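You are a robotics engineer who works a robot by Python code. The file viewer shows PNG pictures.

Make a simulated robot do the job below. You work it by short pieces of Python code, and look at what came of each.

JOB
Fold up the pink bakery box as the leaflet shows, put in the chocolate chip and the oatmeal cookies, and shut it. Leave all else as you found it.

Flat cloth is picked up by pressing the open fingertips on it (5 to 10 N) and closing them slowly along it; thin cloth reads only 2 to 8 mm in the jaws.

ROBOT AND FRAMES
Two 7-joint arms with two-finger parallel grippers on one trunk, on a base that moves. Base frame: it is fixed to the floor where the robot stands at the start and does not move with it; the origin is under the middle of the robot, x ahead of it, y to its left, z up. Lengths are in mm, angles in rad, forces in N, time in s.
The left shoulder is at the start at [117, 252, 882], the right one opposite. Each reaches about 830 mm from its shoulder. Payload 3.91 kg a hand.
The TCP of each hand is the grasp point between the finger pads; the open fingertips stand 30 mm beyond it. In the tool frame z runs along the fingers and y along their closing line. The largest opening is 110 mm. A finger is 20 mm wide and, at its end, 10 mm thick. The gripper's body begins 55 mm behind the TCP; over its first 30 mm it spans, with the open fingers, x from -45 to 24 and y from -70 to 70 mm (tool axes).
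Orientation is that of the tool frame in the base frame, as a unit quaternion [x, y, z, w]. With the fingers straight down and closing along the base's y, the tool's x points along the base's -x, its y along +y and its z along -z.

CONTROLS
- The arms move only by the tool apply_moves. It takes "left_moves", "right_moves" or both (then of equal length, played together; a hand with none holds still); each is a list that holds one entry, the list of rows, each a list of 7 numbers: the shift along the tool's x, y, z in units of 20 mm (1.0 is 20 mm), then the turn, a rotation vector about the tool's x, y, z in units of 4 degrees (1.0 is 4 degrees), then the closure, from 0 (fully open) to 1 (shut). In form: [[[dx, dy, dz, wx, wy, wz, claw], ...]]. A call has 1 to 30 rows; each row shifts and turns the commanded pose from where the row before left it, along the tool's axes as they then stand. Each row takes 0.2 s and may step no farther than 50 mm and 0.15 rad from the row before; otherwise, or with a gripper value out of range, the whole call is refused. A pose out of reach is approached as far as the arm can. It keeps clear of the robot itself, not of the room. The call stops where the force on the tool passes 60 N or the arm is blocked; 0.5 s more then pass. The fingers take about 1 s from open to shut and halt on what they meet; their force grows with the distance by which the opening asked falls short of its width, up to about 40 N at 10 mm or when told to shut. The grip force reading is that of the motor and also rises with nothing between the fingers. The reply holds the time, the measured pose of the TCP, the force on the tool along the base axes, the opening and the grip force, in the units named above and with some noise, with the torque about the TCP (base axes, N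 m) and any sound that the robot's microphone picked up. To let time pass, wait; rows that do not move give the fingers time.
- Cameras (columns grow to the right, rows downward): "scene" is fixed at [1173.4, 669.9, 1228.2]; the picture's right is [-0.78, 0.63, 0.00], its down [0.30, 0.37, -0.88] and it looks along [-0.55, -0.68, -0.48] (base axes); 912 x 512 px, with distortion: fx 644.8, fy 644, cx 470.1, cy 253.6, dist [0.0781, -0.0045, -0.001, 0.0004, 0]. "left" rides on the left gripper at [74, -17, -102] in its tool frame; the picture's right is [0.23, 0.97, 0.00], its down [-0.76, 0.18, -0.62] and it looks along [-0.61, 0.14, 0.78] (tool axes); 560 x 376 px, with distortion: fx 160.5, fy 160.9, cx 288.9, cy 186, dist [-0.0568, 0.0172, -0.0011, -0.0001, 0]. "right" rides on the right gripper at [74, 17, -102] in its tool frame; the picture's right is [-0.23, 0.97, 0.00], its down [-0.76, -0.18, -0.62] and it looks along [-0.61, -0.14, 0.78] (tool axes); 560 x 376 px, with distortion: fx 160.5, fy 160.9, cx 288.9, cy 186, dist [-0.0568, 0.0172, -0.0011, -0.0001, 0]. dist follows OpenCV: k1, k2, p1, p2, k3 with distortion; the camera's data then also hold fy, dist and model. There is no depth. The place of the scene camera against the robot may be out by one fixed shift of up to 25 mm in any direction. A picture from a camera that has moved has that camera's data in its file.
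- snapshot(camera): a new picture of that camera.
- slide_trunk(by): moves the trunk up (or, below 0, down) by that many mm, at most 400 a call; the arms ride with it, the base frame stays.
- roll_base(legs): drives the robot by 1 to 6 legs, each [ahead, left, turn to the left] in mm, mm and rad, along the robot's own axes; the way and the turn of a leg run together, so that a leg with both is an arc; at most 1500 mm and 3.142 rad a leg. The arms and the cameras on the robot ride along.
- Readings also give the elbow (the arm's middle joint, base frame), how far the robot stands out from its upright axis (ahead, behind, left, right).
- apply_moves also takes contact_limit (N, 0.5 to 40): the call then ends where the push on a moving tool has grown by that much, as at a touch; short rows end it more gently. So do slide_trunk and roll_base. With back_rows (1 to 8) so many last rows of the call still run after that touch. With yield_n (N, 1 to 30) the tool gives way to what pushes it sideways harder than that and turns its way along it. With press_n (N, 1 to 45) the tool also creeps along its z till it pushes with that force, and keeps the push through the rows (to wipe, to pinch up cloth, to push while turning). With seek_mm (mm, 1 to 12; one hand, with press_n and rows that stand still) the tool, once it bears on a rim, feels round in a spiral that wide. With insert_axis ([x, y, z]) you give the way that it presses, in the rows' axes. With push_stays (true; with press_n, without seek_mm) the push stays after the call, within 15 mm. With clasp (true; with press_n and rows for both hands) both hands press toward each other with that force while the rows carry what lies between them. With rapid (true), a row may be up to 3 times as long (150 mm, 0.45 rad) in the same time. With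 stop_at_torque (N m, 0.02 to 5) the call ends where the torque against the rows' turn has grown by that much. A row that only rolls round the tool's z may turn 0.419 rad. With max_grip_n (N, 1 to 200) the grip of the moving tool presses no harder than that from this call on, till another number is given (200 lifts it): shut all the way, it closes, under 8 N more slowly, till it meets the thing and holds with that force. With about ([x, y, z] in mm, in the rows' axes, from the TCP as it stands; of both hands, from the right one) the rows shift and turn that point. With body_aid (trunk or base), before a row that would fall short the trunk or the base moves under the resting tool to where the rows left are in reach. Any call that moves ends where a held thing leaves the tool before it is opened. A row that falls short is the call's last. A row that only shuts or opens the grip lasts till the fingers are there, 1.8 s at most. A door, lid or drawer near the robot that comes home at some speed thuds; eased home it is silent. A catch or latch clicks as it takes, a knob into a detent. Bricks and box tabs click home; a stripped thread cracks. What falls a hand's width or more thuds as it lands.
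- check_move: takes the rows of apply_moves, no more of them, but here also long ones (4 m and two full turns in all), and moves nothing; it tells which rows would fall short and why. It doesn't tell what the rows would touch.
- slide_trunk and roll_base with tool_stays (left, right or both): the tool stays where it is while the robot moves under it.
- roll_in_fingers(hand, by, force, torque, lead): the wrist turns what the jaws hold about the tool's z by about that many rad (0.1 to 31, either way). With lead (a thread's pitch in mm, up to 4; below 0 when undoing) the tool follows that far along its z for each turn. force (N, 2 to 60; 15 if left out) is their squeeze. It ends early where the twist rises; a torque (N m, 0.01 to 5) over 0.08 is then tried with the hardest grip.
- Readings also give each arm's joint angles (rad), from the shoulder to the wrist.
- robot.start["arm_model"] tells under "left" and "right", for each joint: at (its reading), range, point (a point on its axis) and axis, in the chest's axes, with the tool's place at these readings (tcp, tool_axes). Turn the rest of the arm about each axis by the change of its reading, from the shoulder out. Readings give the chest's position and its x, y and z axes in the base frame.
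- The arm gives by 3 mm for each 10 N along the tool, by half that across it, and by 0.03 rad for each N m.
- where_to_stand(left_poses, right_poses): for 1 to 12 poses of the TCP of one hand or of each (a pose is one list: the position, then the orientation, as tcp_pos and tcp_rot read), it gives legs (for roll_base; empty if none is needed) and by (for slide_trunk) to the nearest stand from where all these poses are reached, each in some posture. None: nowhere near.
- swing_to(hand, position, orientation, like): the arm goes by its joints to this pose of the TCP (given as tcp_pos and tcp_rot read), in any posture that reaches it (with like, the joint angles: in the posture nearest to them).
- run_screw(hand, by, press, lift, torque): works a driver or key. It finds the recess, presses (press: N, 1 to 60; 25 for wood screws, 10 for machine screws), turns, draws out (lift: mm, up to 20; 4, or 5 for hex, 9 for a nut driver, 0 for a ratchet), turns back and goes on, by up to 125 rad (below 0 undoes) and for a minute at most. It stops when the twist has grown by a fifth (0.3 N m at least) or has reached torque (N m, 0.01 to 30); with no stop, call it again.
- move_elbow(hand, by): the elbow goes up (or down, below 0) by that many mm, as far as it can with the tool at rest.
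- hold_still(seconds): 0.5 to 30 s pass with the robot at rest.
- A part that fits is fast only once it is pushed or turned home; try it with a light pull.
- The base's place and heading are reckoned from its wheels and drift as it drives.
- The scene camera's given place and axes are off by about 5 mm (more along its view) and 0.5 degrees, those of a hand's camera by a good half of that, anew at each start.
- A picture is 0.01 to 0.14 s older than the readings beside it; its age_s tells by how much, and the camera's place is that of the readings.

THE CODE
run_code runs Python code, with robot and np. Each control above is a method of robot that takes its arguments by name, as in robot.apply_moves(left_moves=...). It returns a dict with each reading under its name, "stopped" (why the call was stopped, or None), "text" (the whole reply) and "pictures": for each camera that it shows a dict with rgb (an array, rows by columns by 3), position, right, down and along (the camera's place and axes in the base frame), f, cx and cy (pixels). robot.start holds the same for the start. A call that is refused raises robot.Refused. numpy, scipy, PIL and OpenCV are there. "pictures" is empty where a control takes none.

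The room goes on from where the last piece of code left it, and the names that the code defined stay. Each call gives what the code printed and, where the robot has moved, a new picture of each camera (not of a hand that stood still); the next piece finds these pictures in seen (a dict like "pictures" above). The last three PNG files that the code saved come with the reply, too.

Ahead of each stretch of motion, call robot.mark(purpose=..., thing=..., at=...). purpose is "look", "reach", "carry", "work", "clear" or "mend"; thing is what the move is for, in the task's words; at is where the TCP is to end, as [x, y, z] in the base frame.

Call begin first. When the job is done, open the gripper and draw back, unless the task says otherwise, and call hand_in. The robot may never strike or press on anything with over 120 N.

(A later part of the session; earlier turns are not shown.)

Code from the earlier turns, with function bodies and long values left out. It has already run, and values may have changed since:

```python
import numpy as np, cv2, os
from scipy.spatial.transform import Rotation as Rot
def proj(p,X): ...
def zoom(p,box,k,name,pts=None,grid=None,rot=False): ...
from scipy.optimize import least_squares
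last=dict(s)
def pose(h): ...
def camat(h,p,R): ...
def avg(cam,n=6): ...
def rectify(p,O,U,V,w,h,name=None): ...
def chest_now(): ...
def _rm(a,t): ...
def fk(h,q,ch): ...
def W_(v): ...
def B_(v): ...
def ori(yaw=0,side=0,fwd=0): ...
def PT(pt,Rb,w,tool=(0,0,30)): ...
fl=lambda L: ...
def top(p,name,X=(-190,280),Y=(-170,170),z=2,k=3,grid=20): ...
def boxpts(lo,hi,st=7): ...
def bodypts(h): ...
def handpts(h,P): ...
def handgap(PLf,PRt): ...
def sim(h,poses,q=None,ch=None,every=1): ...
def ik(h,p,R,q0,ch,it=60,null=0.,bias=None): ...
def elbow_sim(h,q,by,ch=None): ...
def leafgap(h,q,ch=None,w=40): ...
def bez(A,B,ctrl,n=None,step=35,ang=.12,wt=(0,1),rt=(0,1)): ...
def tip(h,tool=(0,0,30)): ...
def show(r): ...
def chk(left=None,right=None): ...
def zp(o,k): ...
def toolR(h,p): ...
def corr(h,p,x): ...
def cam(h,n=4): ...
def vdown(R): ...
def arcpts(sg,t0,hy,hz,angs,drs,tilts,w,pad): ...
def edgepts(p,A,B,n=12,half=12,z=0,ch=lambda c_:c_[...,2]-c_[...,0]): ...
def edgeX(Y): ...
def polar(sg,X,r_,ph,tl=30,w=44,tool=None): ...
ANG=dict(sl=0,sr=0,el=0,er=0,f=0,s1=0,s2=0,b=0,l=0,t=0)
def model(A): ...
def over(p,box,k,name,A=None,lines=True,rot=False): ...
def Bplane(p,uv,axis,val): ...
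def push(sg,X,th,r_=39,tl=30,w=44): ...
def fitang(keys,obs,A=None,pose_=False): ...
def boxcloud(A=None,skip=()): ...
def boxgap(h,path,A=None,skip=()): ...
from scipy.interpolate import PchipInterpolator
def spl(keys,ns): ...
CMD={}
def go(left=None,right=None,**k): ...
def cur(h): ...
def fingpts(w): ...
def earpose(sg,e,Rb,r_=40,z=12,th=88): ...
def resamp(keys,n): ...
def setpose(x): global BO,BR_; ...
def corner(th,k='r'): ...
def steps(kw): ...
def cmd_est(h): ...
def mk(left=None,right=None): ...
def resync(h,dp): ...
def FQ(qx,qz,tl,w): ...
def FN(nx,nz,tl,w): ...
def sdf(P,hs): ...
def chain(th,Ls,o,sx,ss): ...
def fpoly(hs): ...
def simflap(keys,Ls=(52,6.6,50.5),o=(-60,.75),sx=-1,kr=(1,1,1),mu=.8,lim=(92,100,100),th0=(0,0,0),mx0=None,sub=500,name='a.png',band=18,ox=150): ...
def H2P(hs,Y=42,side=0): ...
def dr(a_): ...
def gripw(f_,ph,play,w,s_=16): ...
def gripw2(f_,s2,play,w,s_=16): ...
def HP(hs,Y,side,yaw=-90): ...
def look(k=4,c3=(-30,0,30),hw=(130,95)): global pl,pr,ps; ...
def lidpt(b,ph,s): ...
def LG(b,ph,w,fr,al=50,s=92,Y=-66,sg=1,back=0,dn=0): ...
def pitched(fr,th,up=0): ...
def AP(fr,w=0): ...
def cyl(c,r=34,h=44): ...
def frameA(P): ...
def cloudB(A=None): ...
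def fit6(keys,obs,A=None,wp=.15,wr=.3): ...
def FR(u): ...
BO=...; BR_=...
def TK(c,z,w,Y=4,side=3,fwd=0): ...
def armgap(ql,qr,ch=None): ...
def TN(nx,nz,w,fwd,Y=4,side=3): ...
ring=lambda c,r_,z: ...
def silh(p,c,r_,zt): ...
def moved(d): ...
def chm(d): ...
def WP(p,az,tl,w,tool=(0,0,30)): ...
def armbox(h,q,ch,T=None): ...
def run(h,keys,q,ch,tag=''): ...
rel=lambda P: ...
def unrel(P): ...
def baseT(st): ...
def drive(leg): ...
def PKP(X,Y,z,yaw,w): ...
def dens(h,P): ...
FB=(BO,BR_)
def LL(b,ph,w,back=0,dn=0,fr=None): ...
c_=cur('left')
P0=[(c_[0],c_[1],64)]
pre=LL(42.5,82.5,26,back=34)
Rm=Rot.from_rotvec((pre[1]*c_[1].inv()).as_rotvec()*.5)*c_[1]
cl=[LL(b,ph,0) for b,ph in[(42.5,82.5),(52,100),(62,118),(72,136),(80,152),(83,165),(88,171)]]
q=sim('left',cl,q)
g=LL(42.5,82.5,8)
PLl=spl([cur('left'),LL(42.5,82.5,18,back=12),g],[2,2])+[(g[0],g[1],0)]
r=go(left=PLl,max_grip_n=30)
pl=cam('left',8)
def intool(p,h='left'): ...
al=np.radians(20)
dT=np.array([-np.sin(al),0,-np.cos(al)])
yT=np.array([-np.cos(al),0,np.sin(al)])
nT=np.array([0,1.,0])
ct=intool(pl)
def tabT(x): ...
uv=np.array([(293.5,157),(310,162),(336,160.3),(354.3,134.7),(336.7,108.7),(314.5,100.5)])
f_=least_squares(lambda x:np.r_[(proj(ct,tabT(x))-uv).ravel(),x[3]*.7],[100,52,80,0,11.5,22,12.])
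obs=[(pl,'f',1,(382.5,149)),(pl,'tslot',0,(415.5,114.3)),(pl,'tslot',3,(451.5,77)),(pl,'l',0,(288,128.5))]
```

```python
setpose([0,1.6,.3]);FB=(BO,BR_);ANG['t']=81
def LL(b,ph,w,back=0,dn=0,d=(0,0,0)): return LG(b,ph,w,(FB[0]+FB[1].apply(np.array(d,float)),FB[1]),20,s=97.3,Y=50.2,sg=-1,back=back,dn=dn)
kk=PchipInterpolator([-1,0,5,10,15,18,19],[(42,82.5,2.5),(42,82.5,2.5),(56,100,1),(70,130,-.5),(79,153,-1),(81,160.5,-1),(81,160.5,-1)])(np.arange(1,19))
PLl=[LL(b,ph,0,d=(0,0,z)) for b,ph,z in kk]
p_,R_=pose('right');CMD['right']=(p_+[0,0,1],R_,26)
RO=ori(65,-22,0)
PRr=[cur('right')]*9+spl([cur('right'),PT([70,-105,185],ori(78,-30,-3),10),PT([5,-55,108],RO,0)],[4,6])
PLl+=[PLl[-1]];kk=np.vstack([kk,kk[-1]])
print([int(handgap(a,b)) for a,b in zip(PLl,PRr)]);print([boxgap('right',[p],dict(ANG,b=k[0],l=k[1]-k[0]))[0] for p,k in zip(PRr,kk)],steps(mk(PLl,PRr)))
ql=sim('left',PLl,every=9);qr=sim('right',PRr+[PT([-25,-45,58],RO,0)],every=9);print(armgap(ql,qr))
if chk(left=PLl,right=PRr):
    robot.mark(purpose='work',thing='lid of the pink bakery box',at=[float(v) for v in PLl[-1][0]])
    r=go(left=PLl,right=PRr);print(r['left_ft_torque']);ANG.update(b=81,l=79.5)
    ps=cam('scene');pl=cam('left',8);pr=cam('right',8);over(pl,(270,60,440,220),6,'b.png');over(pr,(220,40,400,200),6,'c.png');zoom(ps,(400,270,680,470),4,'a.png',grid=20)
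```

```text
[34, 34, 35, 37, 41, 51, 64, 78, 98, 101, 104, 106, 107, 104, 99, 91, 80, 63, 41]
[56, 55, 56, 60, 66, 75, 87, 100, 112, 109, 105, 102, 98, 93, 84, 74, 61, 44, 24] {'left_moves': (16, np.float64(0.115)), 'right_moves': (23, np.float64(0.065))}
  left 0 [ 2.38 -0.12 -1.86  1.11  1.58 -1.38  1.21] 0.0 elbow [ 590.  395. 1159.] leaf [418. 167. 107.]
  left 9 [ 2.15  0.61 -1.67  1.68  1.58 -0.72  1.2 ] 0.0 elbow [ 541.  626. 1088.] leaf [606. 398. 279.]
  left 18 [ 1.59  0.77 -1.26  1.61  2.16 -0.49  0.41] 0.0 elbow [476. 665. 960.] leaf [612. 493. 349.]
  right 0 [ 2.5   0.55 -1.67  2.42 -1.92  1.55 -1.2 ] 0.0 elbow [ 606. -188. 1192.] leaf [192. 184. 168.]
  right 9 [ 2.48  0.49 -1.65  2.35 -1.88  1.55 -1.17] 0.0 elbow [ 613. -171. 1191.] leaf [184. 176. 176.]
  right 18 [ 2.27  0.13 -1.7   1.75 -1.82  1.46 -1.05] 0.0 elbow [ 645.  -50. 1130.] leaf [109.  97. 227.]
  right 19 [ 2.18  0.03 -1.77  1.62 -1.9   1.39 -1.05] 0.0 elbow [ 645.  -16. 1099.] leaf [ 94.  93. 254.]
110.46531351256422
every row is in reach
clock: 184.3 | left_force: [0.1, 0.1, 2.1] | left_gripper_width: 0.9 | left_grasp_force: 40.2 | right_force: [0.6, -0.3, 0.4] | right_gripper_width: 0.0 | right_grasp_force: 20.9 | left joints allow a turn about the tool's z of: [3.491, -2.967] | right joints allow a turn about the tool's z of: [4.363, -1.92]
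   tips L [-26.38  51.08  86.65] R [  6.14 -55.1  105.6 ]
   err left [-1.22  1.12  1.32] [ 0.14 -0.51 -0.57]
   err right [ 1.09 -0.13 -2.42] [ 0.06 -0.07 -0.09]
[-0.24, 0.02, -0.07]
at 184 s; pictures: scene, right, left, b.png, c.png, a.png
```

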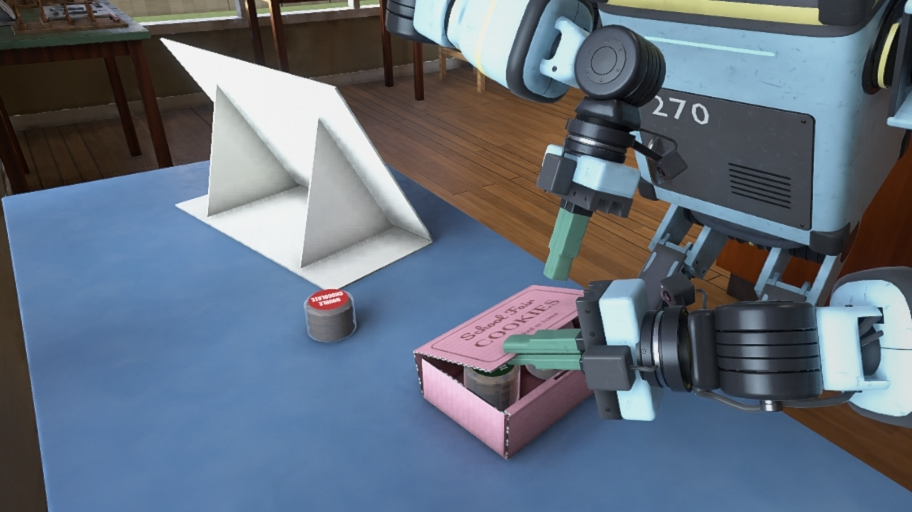

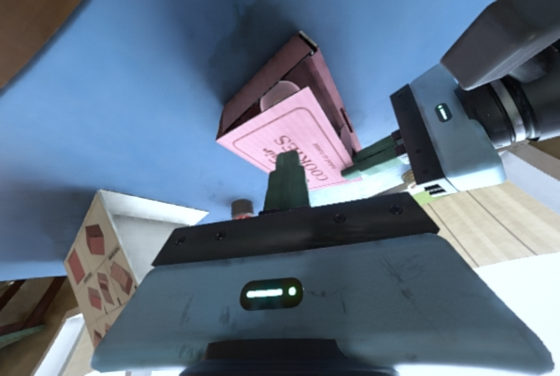

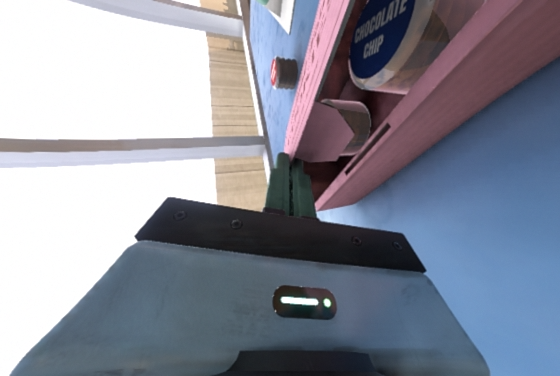

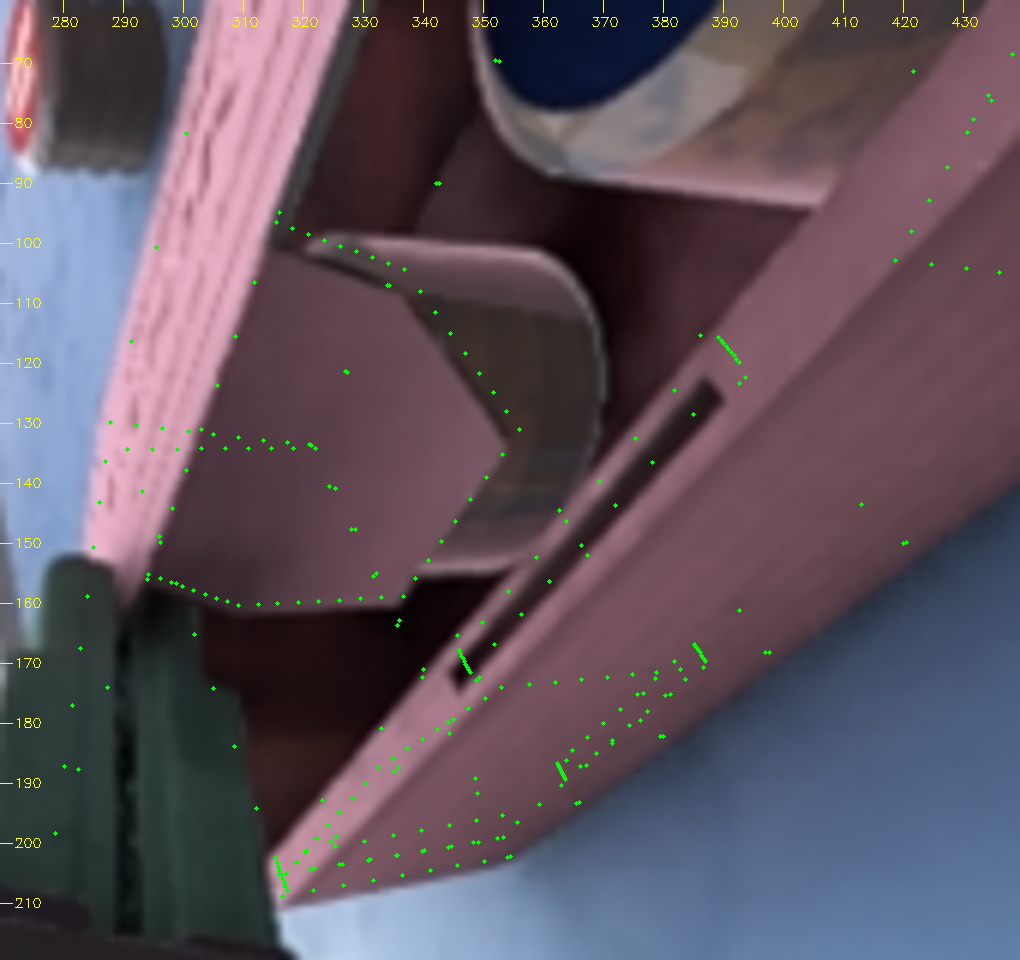

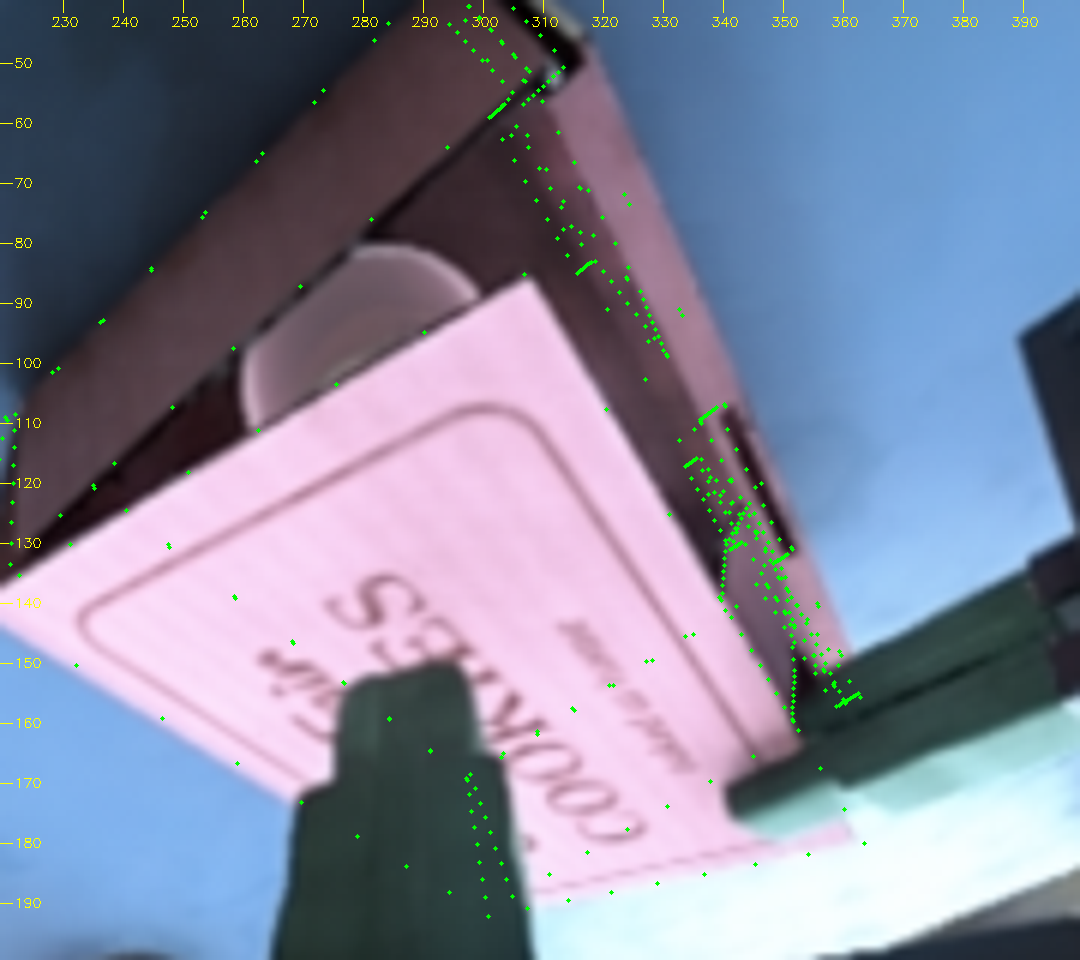

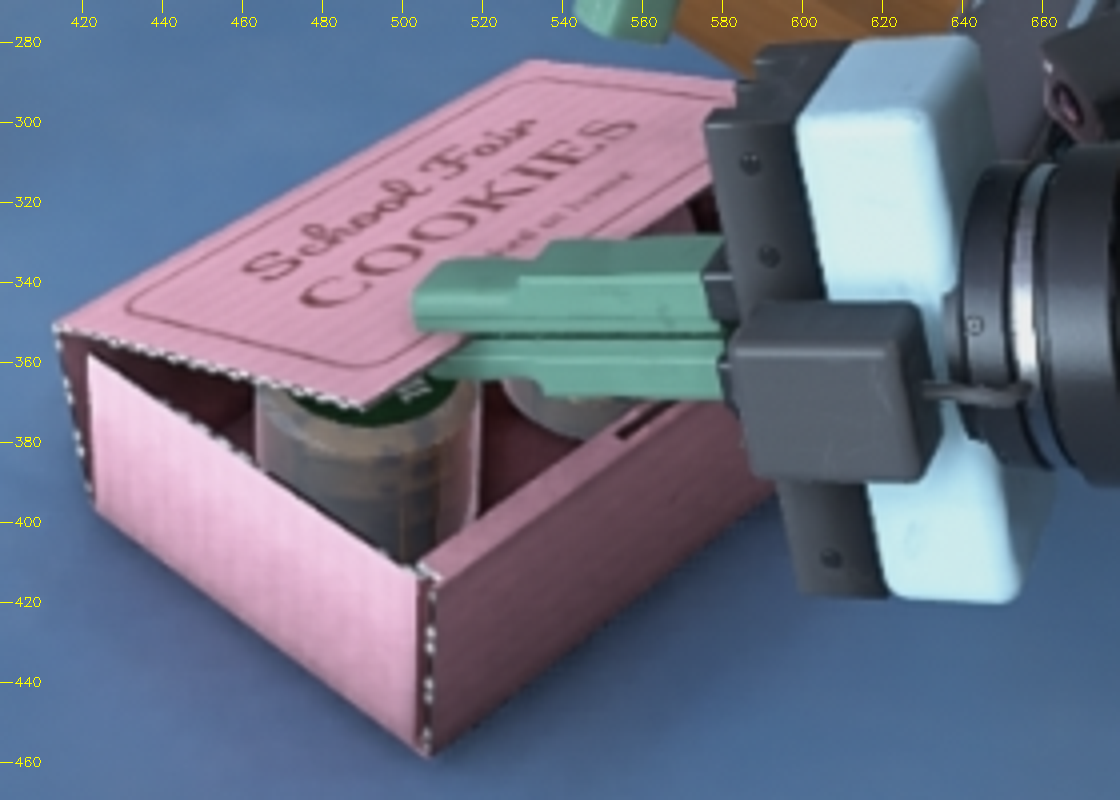

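```python
def enh(p,box,k,name,g=.6,grid=5):
    q=dict(p);a=p['rgb'].astype(float);c=a[box[1]:box[3],box[0]:box[2]];lo,hi=np.percentile(c,[.5,97]);q['rgb']=(np.clip((a-lo)/(hi-lo),0,1)**g*255).astype(np.uint8);zoom(q,box,k,name,grid=grid)
pl=cam('left',12);pr=cam('right',12)
enh(pl,(305,100,400,215),10,'b.png',.8);enh(pr,(325,100,370,170),16,'c.png',.8)
```

```text
at 184 s; pictures: b.png, c.png
```

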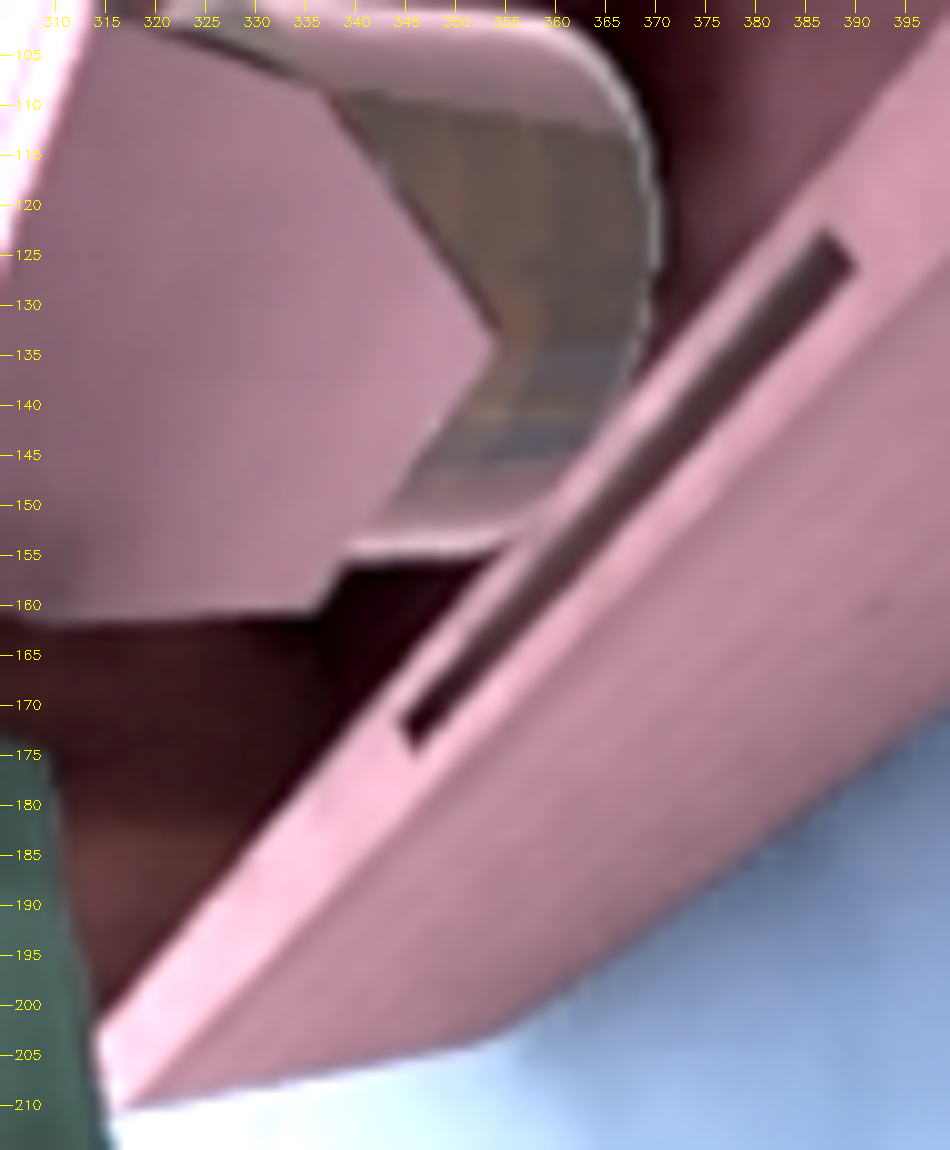

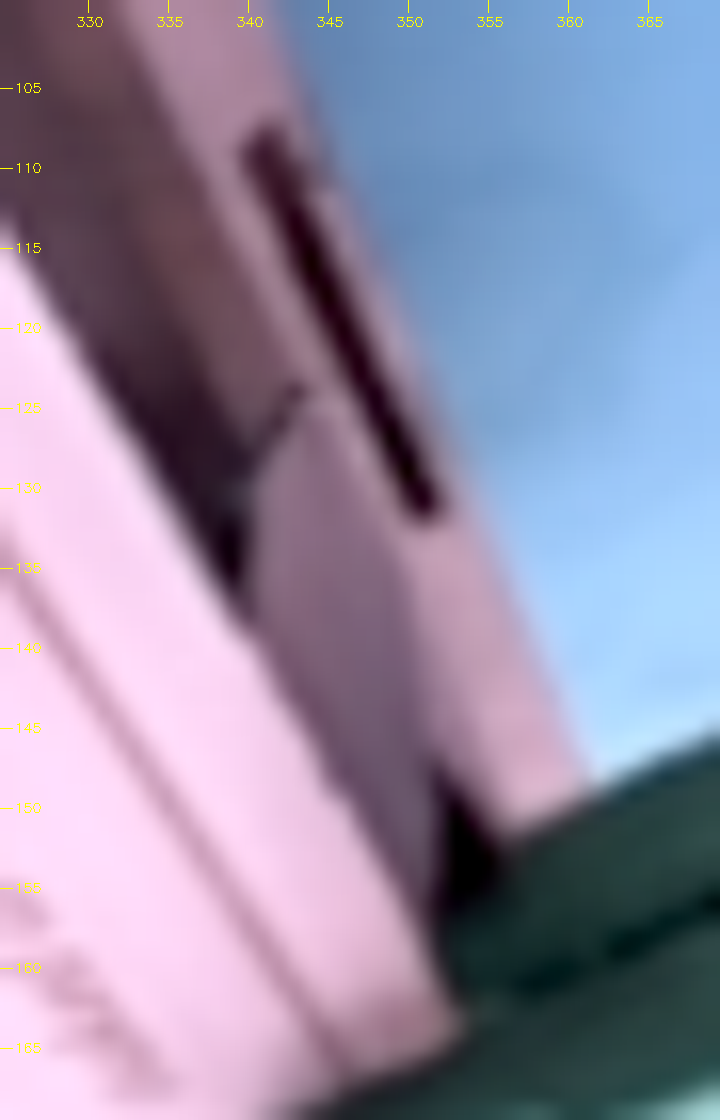

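```python
def reltab(fix,tabobs):
    cams=list(fix)
    def rs(x):
        out=[x[2]/.7,(x[3]-11.5)/.7]
        for i,c in enumerate(cams):
            p,L=fix[c];v=x[4+6*i:10+6*i];R=Rot.from_rotvec(v[3:],degrees=True);o=np.array([-57,0,53.5]);tr=lambda X:W_(R.apply(np.array(X,float)-o)+o+v[:3])
            out+=list(v[:3]/3)+list(v[3:]/.7)
            for X,uv,s in L: out+=list((proj(p,tr(X))[0]-uv)/s)
            for sg,uv,s in tabobs[c]: out+=list((proj(p,tr([x[0],x[2]+sg*x[3],x[1]]))[0]-uv)/s)
        return np.array(out)
    f_=least_squares(rs,[-56,65,0,11.5]+[0.]*6*len(cams));sd=np.sqrt(np.diag(np.linalg.inv(f_.jac.T@f_.jac)));print('tip outer edge X,z,Yc,hw',f_.x[:4],'+-',sd[:4],'cams',f_.x[4:].round(1),'res',f_.fun.round(1));return f_.x
SL=lambda a,b,c,d,s=.35:[((-55.1,-23,53.5),a,s),((-58.5,-23,53.5),b,s),((-55.1,23,53.5),c,s),((-58.5,23,53.5),d,s)]
x=reltab({'l':(pl,SL((387.2,121.8),(390.5,126.2),(344.1,171.4),(346,175.5))+[((-60.75,91,53),(315.5,211),1),((-60.75,91,.5),(353.5,203.5),1.5)]),
          'r':(pr,[((-56.8,-23,53.5),(340.4,108),.3),((-56.8,23,53.5),(351.4,131.9),.3),((-60.75,-91,53),(317,46.5),1)])},
         {'l':[(-1,(354.4,134.2),.3),(1,(336,160.4),.3)],'r':[(-1,(344.1,123.4),.4),(1,(350,135.7),.8)]})
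def tabtip(b,ph,t): return lidpt(b,ph,114.2)+28*np.array([np.cos(np.radians(ph+t)),np.sin(np.radians(ph+t))])
print(tabtip(81,160.5,81),[tabtip(*k,81).round(1) for k in[(82,164),(82.6,166),(83,167),(83.5,168),(85,170)]])
```

```text
tip outer edge X,z,Yc,hw [-52.05  65.64   0.37  11.74] +- [0.36 0.48 0.44 0.17] cams [-2.5  1.7  1.1  0.1 -0.2 -0.6 -2.7  1.7 -1.1 -0.3  0.1 -0.2] res [ 0.5  0.3 -0.8  0.6  0.4  0.1 -0.4 -0.9 -0.3 -0.  -0.  -0.   0.4  0.6  0.1 -0.6 -0.   0.5  0.3  0.7  0.4  0.2 -0.5 -0.4 -0.9  0.6 -0.4 -0.5  0.1
 -0.3 -0.3 -0.   0.2  0.4 -0.3 -0.3  0.3  0.1 -0.1 -0.6]
[-54.64  67.11] [array([-56.2,  59.8]), array([-56.9,  55.7]), array([-57.2,  53.6]), array([-57.7,  51.5]), array([-58.9,  47.4])]
at 184 s; pictures: none, as the robot has not moved
```

```python
DD=np.array([-2.8,0,-1.])
print(tabtip(82.6,165.4,81)+[3.2-2.8,-1.8])
PLl=spl([cur('left'),LL(81.2,163,0,d=DD),LL(82.6,165.4,0,d=DD)],[2,2])
robot.mark(purpose='work',thing='lid tab of the pink bakery box',at=[float(v) for v in PLl[-1][0]])
r=go(left=PLl);print(r['left_ft_torque'])
pl=cam('left',12);pr=cam('right',12)
enh(pl,(295,90,390,205),10,'b.png',.8);enh(pr,(325,95,370,165),16,'c.png',.8)
```

```text
[-56.43  55.13]
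clock: 185.4 | left_force: [-0.2, 0.7, 2.5] | left_gripper_width: 0.9 | left_grasp_force: 40.2 | right_force: [0.4, -0.5, -1.2] | right_gripper_width: 0.0 | right_grasp_force: 21.4 | left joints allow a turn about the tool's z of: [3.491, -3.142]
   tips L [-30.78  50.25  79.28] R [  5.81 -55.37 105.7 ]
   err left [1.2  0.17 1.76] [ 0.23 -0.31 -0.3 ]
[-0.23, 0.06, -0.08]
at 185 s; pictures: scene, left, b.png, c.png
```

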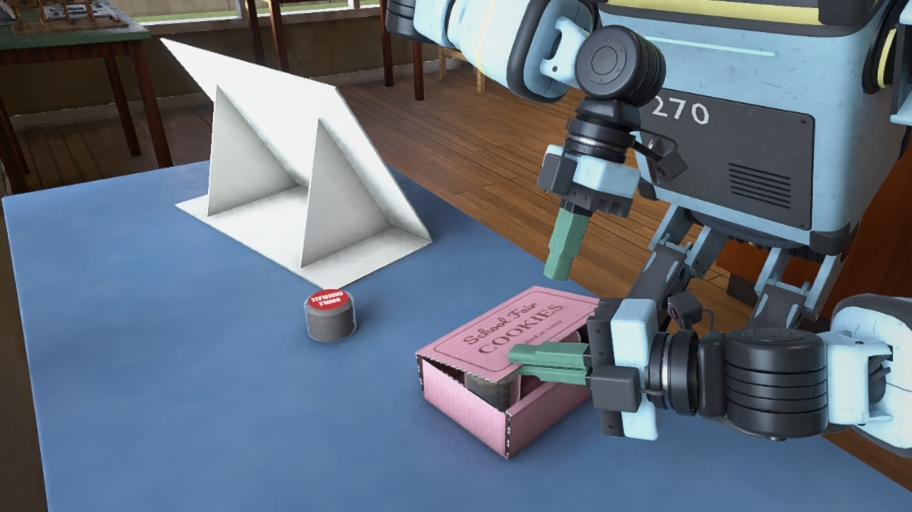

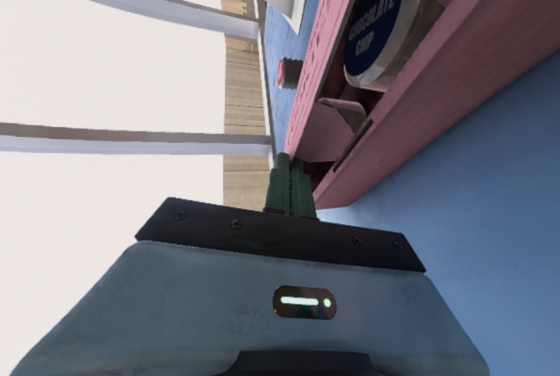

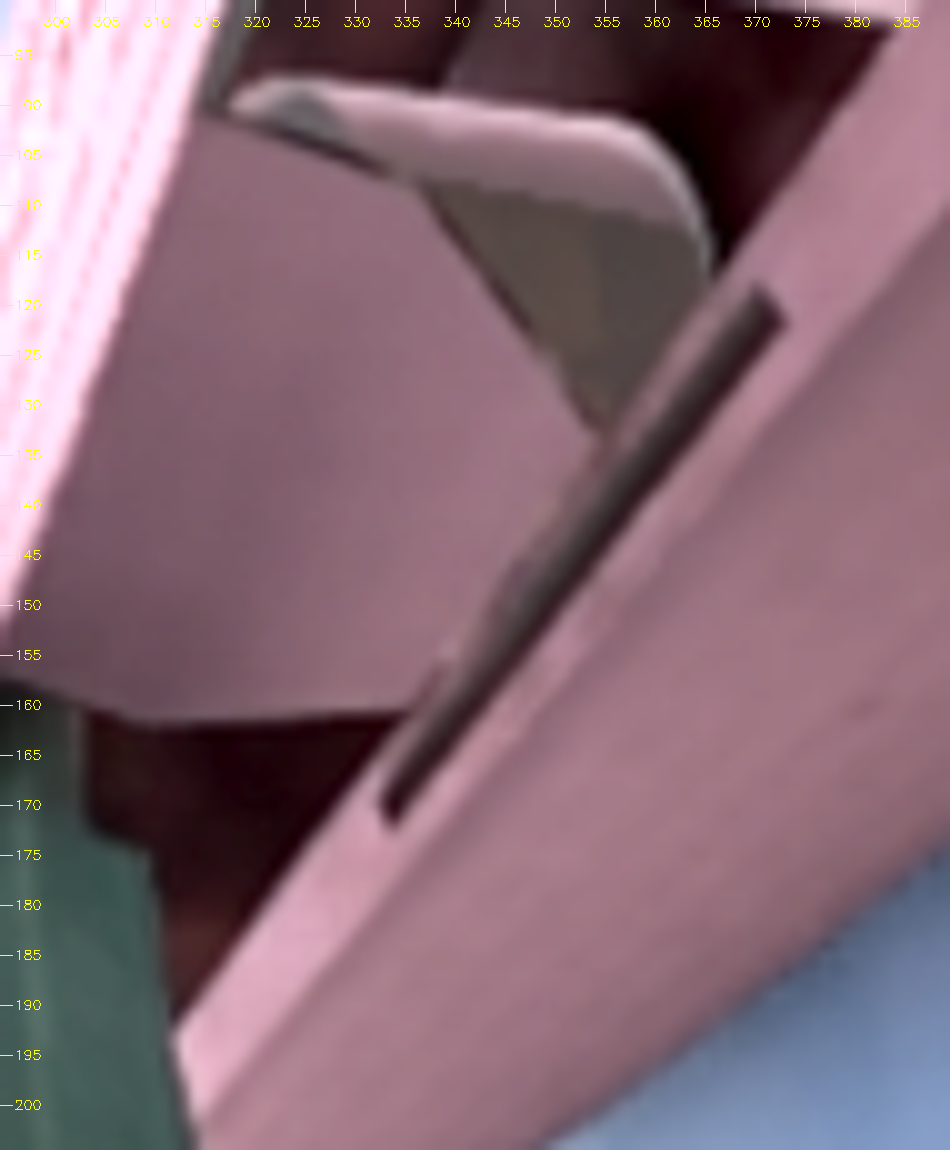

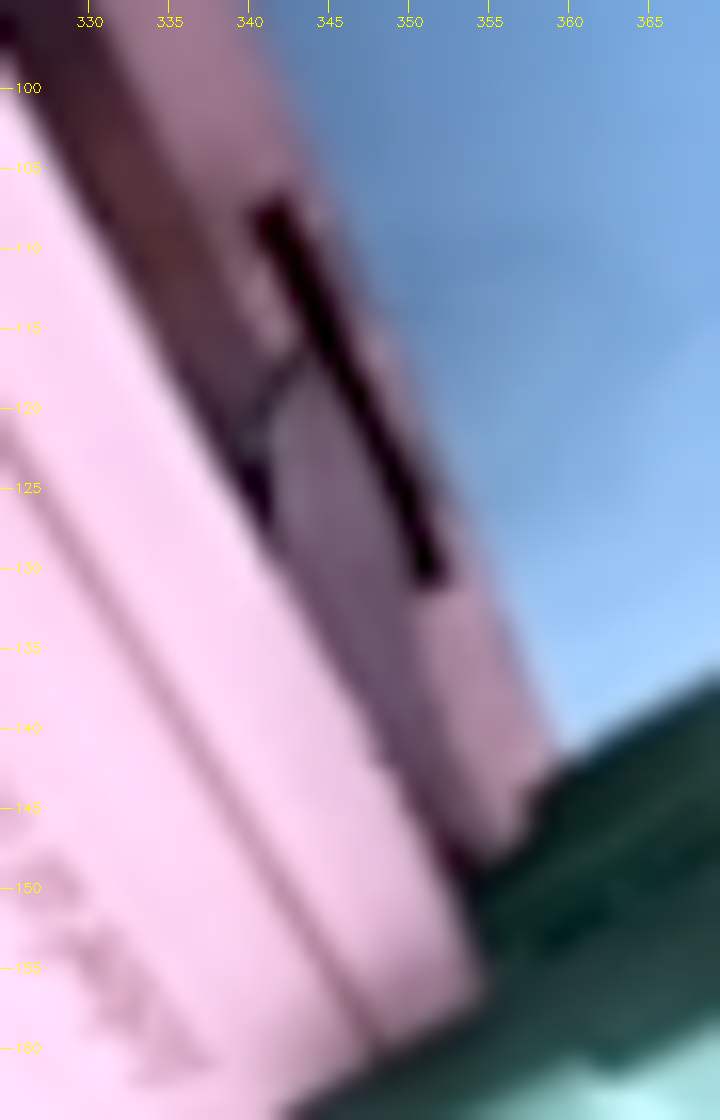

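```python
x=reltab({'l':(pl,SL((370.4,117.7),(373.3,121.8),(332.2,168.6),(333.9,172.7))),
          'r':(pr,[((-56.8,-23,53.5),(340.9,107),.3),((-56.8,23,53.5),(351.8,131.1),.3)])},
         {'l':[(-1,(354.4,134.2),.3),(1,(336,160.4),.3)],'r':[(-1,(344.6,116.2),.5)]})
```

```text
tip outer edge X,z,Yc,hw [-55.9   56.73   0.02  11.79] +- [0.42 0.46 0.44 0.18] cams [-2.4  1.  -0.9  0.3 -0.1 -0.2 -4.1  0.7 -0.7 -0.4 -0.  -0.1] res [ 0.   0.4 -0.8  0.3 -0.3  0.4 -0.1 -0.3  0.2 -0.4 -0.4  0.   0.8  0.8 -0.2 -0.4  0.2  0.4 -0.5 -0.4 -1.4  0.2 -0.2 -0.6 -0.  -0.2 -0.2  0.1  0.4
  0.5 -0.4 -0.8]
at 185 s; pictures: none, as the robot has not moved
```

```python
PLl=[LL(84,165.9,0,d=DD),LL(84.6,166.7,0,d=DD),LL(85,167.6,0,d=DD),LL(85.6,168.6,0,d=DD)]
robot.mark(purpose='work',thing='lid tab of the pink bakery box',at=[float(v) for v in PLl[-1][0]])
r=go(left=PLl);print(r['left_ft_torque'])
pl=cam('left',12);pr=cam('right',12)
enh(pl,(295,90,390,205),10,'b.png',.8);enh(pr,(325,95,370,165),16,'c.png',.8)
```

```text
clock: 186.5 | left_force: [-0.3, -3.3, 10.8] | left_gripper_width: 0.9 | left_grasp_force: 40.1 | right_force: [0.3, -0.1, 0.6] | right_gripper_width: 0.0 | right_grasp_force: 21.7 | left joints allow a turn about the tool's z of: [3.316, -3.142]
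   tips L [-33.03  49.27  77.33] R [  7.31 -57.25 105.99]
   err left [ 2.97 -0.8   4.8 ] [ 0.24 -0.32 -0.3 ]
[-0.16, 0.03, 0.11]
at 187 s; pictures: scene, left, b.png, c.png
```

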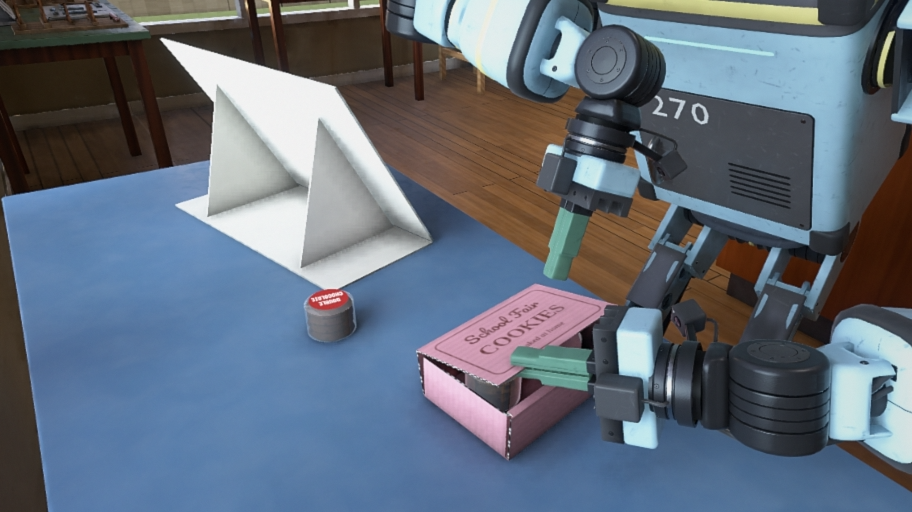

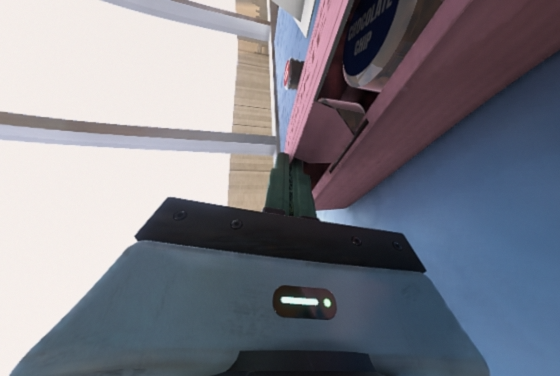

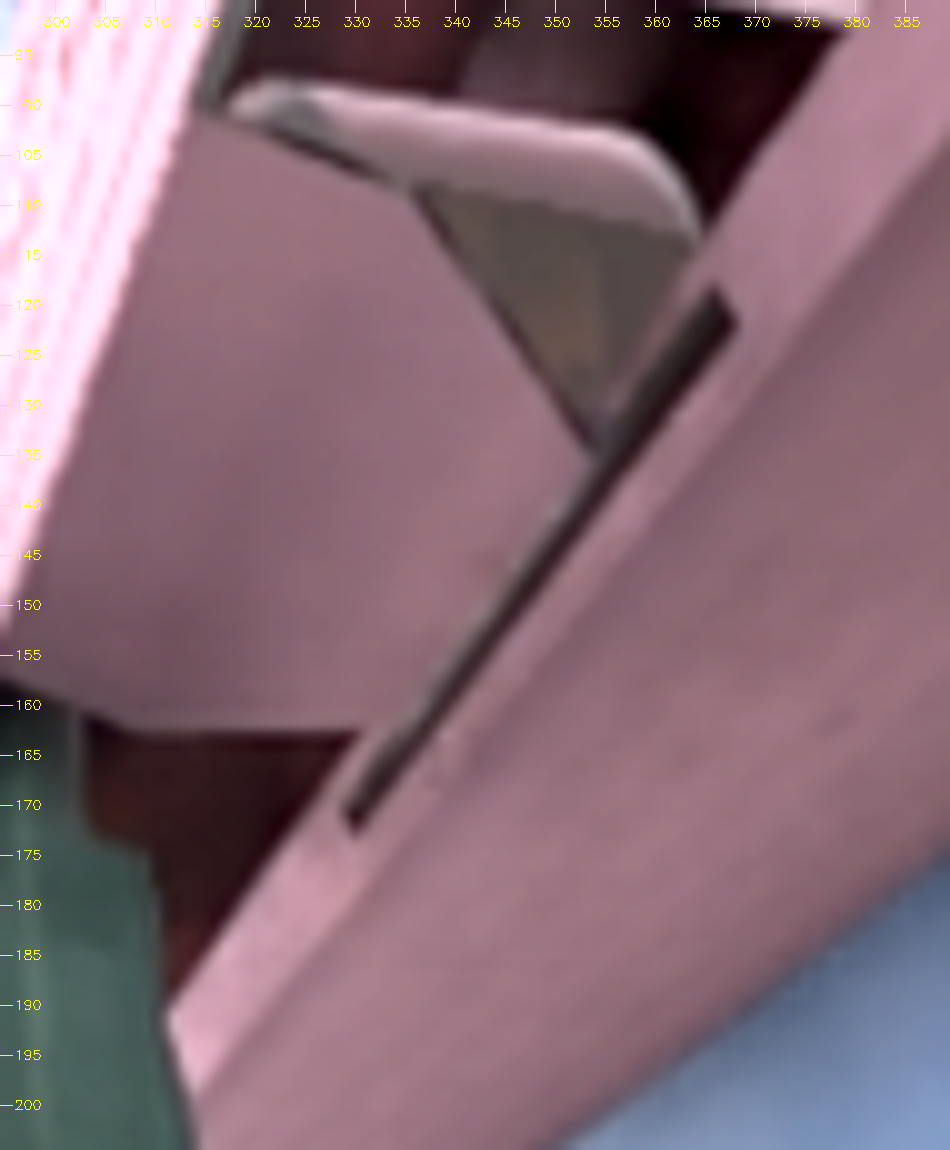

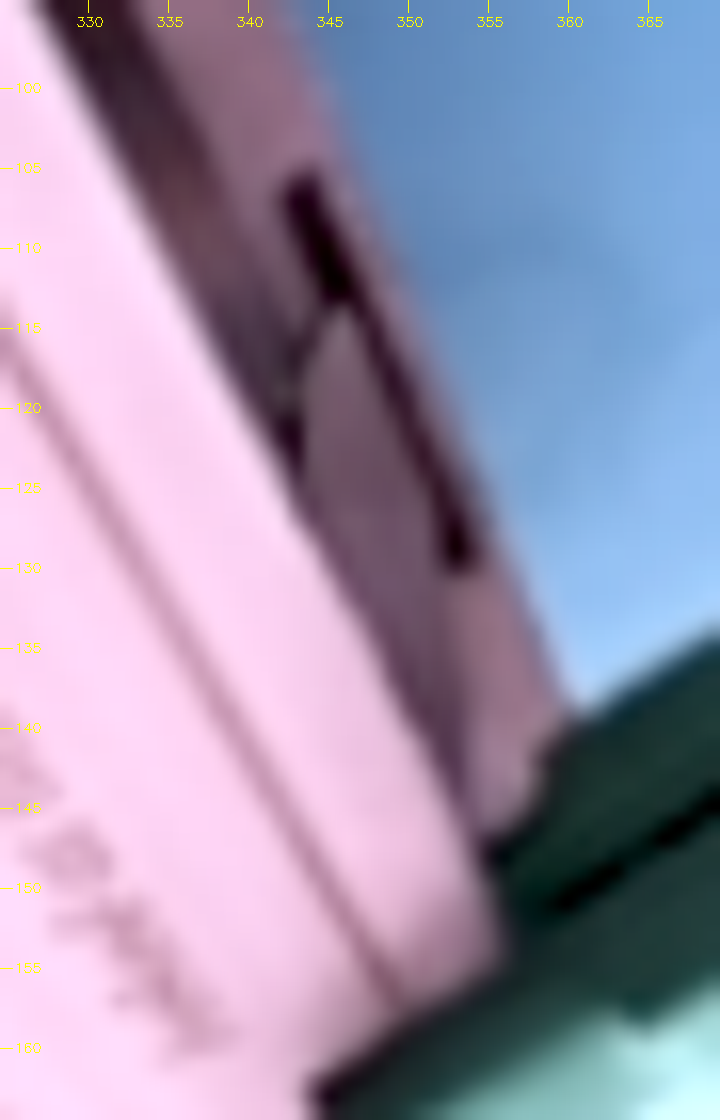

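```python
PLl=[LL(85.3,167.2,0,d=DD),LL(85.5,166.0,0,d=DD),LL(86.2,165.4,0,d=DD+[0,0,-.7])]
robot.mark(purpose='mend',thing='lid tab of the pink bakery box',at=[float(v) for v in PLl[-1][0]])
r=go(left=PLl);print(r['left_ft_torque'])
pl=cam('left',12);pr=cam('right',12)
enh(pl,(295,90,390,205),10,'b.png',.8);enh(pr,(325,95,370,165),16,'c.png',.8)
```

```text
clock: 187.4 | left_force: [-0.5, 0.2, 3.6] | left_gripper_width: 0.9 | left_grasp_force: 39.7 | right_force: [-0.8, -0.1, 0.0] | right_gripper_width: 0.0 | right_grasp_force: 21.0 | left joints allow a turn about the tool's z of: [3.491, -3.142]
   tips L [-35.57  49.21  78.92] R [  6.93 -56.87 106.1 ]
   err left [-0.27 -0.91  1.64] [ 0.04 -0.66 -0.2 ]
[-0.42, -0.07, 0.06]
at 187 s; pictures: scene, b.png, c.png
```

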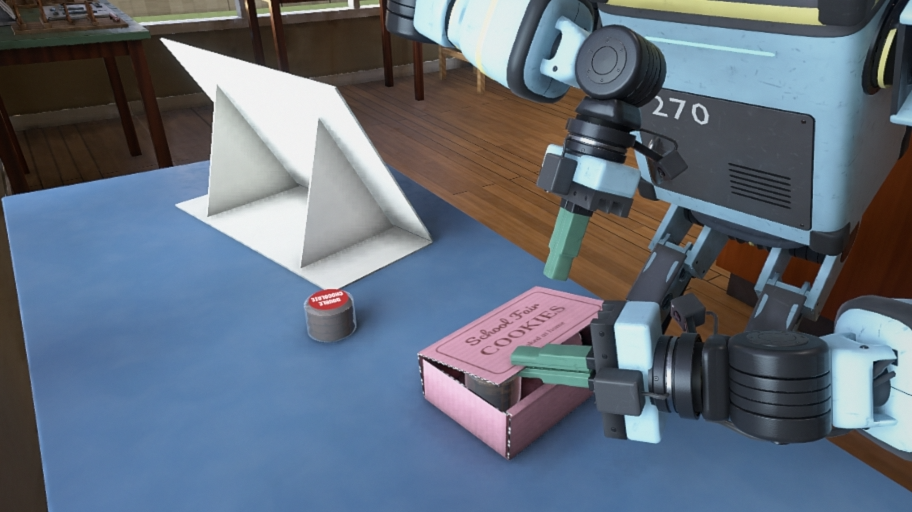

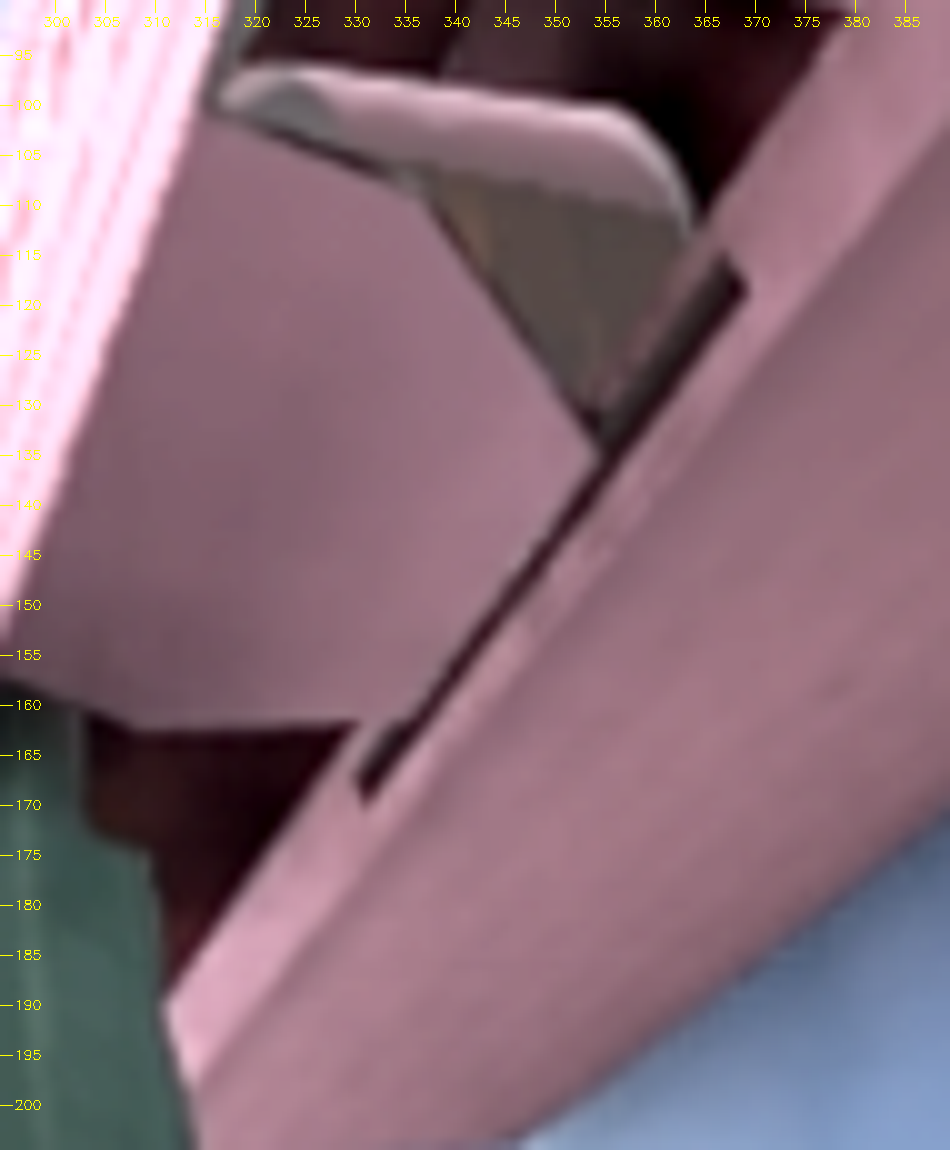

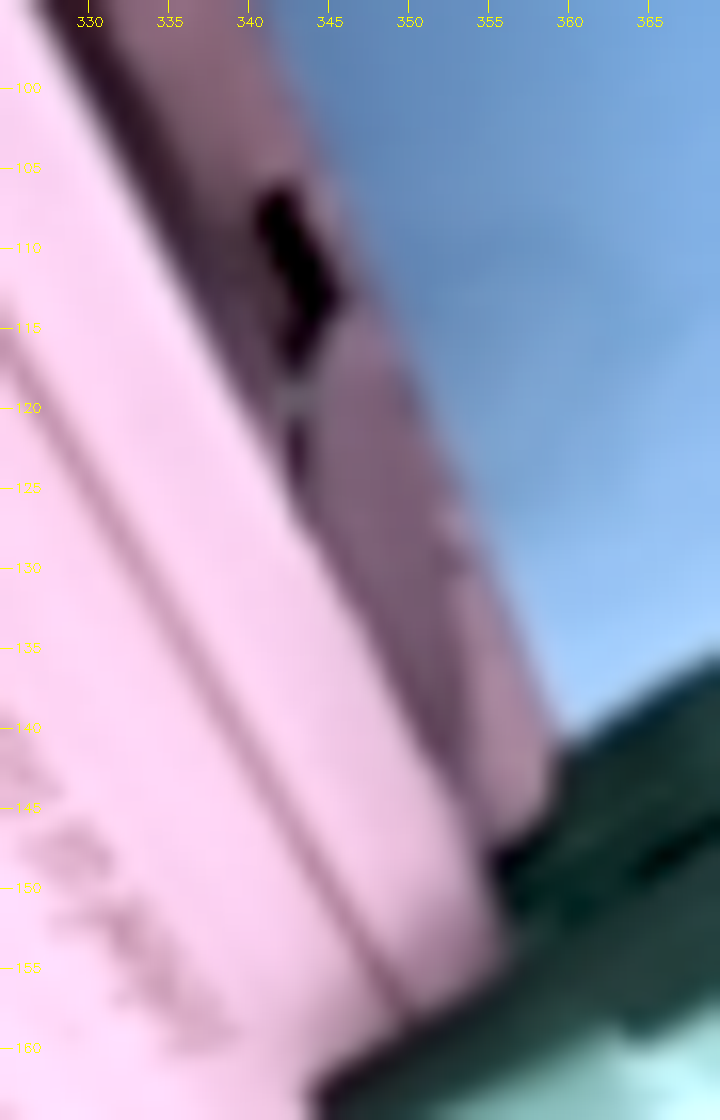

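```python
x=reltab({'l':(pl,SL((366.9,114.4),(369.4,118.4),(329.7,166),(331.1,170))),
          'r':(pr,[((-56.8,-23,53.5),(341.2,106.4),.3),((-56.8,23,53.5),(352.1,130.5),.5)])},
         {'l':[(-1,(354.5,135.2),.3),(1,(335.7,161.5),.3)],'r':[(-1,(346.7,113.7),.5)]})
```

```text
tip outer edge X,z,Yc,hw [-58.91  55.47   0.41  11.91] +- [0.42 0.45 0.45 0.18] cams [-2.8  0.7  0.9  0.5 -0.  -0.2 -3.8 -0.6 -1.4 -0.3  0.  -0.1] res [ 0.6  0.6 -0.9  0.2  0.3  0.7 -0.  -0.4 -0.3 -0.4 -0.   0.1  0.5  0.8  0.2 -0.3  0.1  0.4 -0.4 -0.6 -1.3 -0.2 -0.5 -0.4  0.  -0.1 -0.2  0.3  0.3
  0.8 -0.  -1. ]
at 187 s; pictures: none, as the robot has not moved
```

```python
D2=DD+[0,0,-.5]
PLl=[LL(85.4,166.0,0,d=D2),LL(85.2,166.8,0,d=D2),LL(85.3,167.7,0,d=D2),LL(85.7,168.6,0,d=D2)]
robot.mark(purpose='work',thing='lid tab of the pink bakery box',at=[float(v) for v in PLl[-1][0]])
r=go(left=PLl);print(r['left_ft_torque'])
pl=cam('left',12);pr=cam('right',12)
enh(pl,(295,90,390,205),10,'b.png',.8);enh(pr,(325,95,370,165),16,'c.png',.8)
```

```text
clock: 188.5 | left_force: [0.2, -0.3, 2.7] | left_gripper_width: 0.9 | left_grasp_force: 39.8 | right_force: [0.8, -0.3, -0.2] | right_gripper_width: 0.0 | right_grasp_force: 21.2 | left joints allow a turn about the tool's z of: [3.316, -3.142]
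   tips L [-36.37  48.65  72.04] R [  5.73 -55.66 107.7 ]
   err left [-0.32 -1.5  -0.3 ] [ 0.18 -0.98 -0.14]
[-0.25, 0.02, -0.03]
at 189 s; pictures: scene, left, b.png, c.png
```

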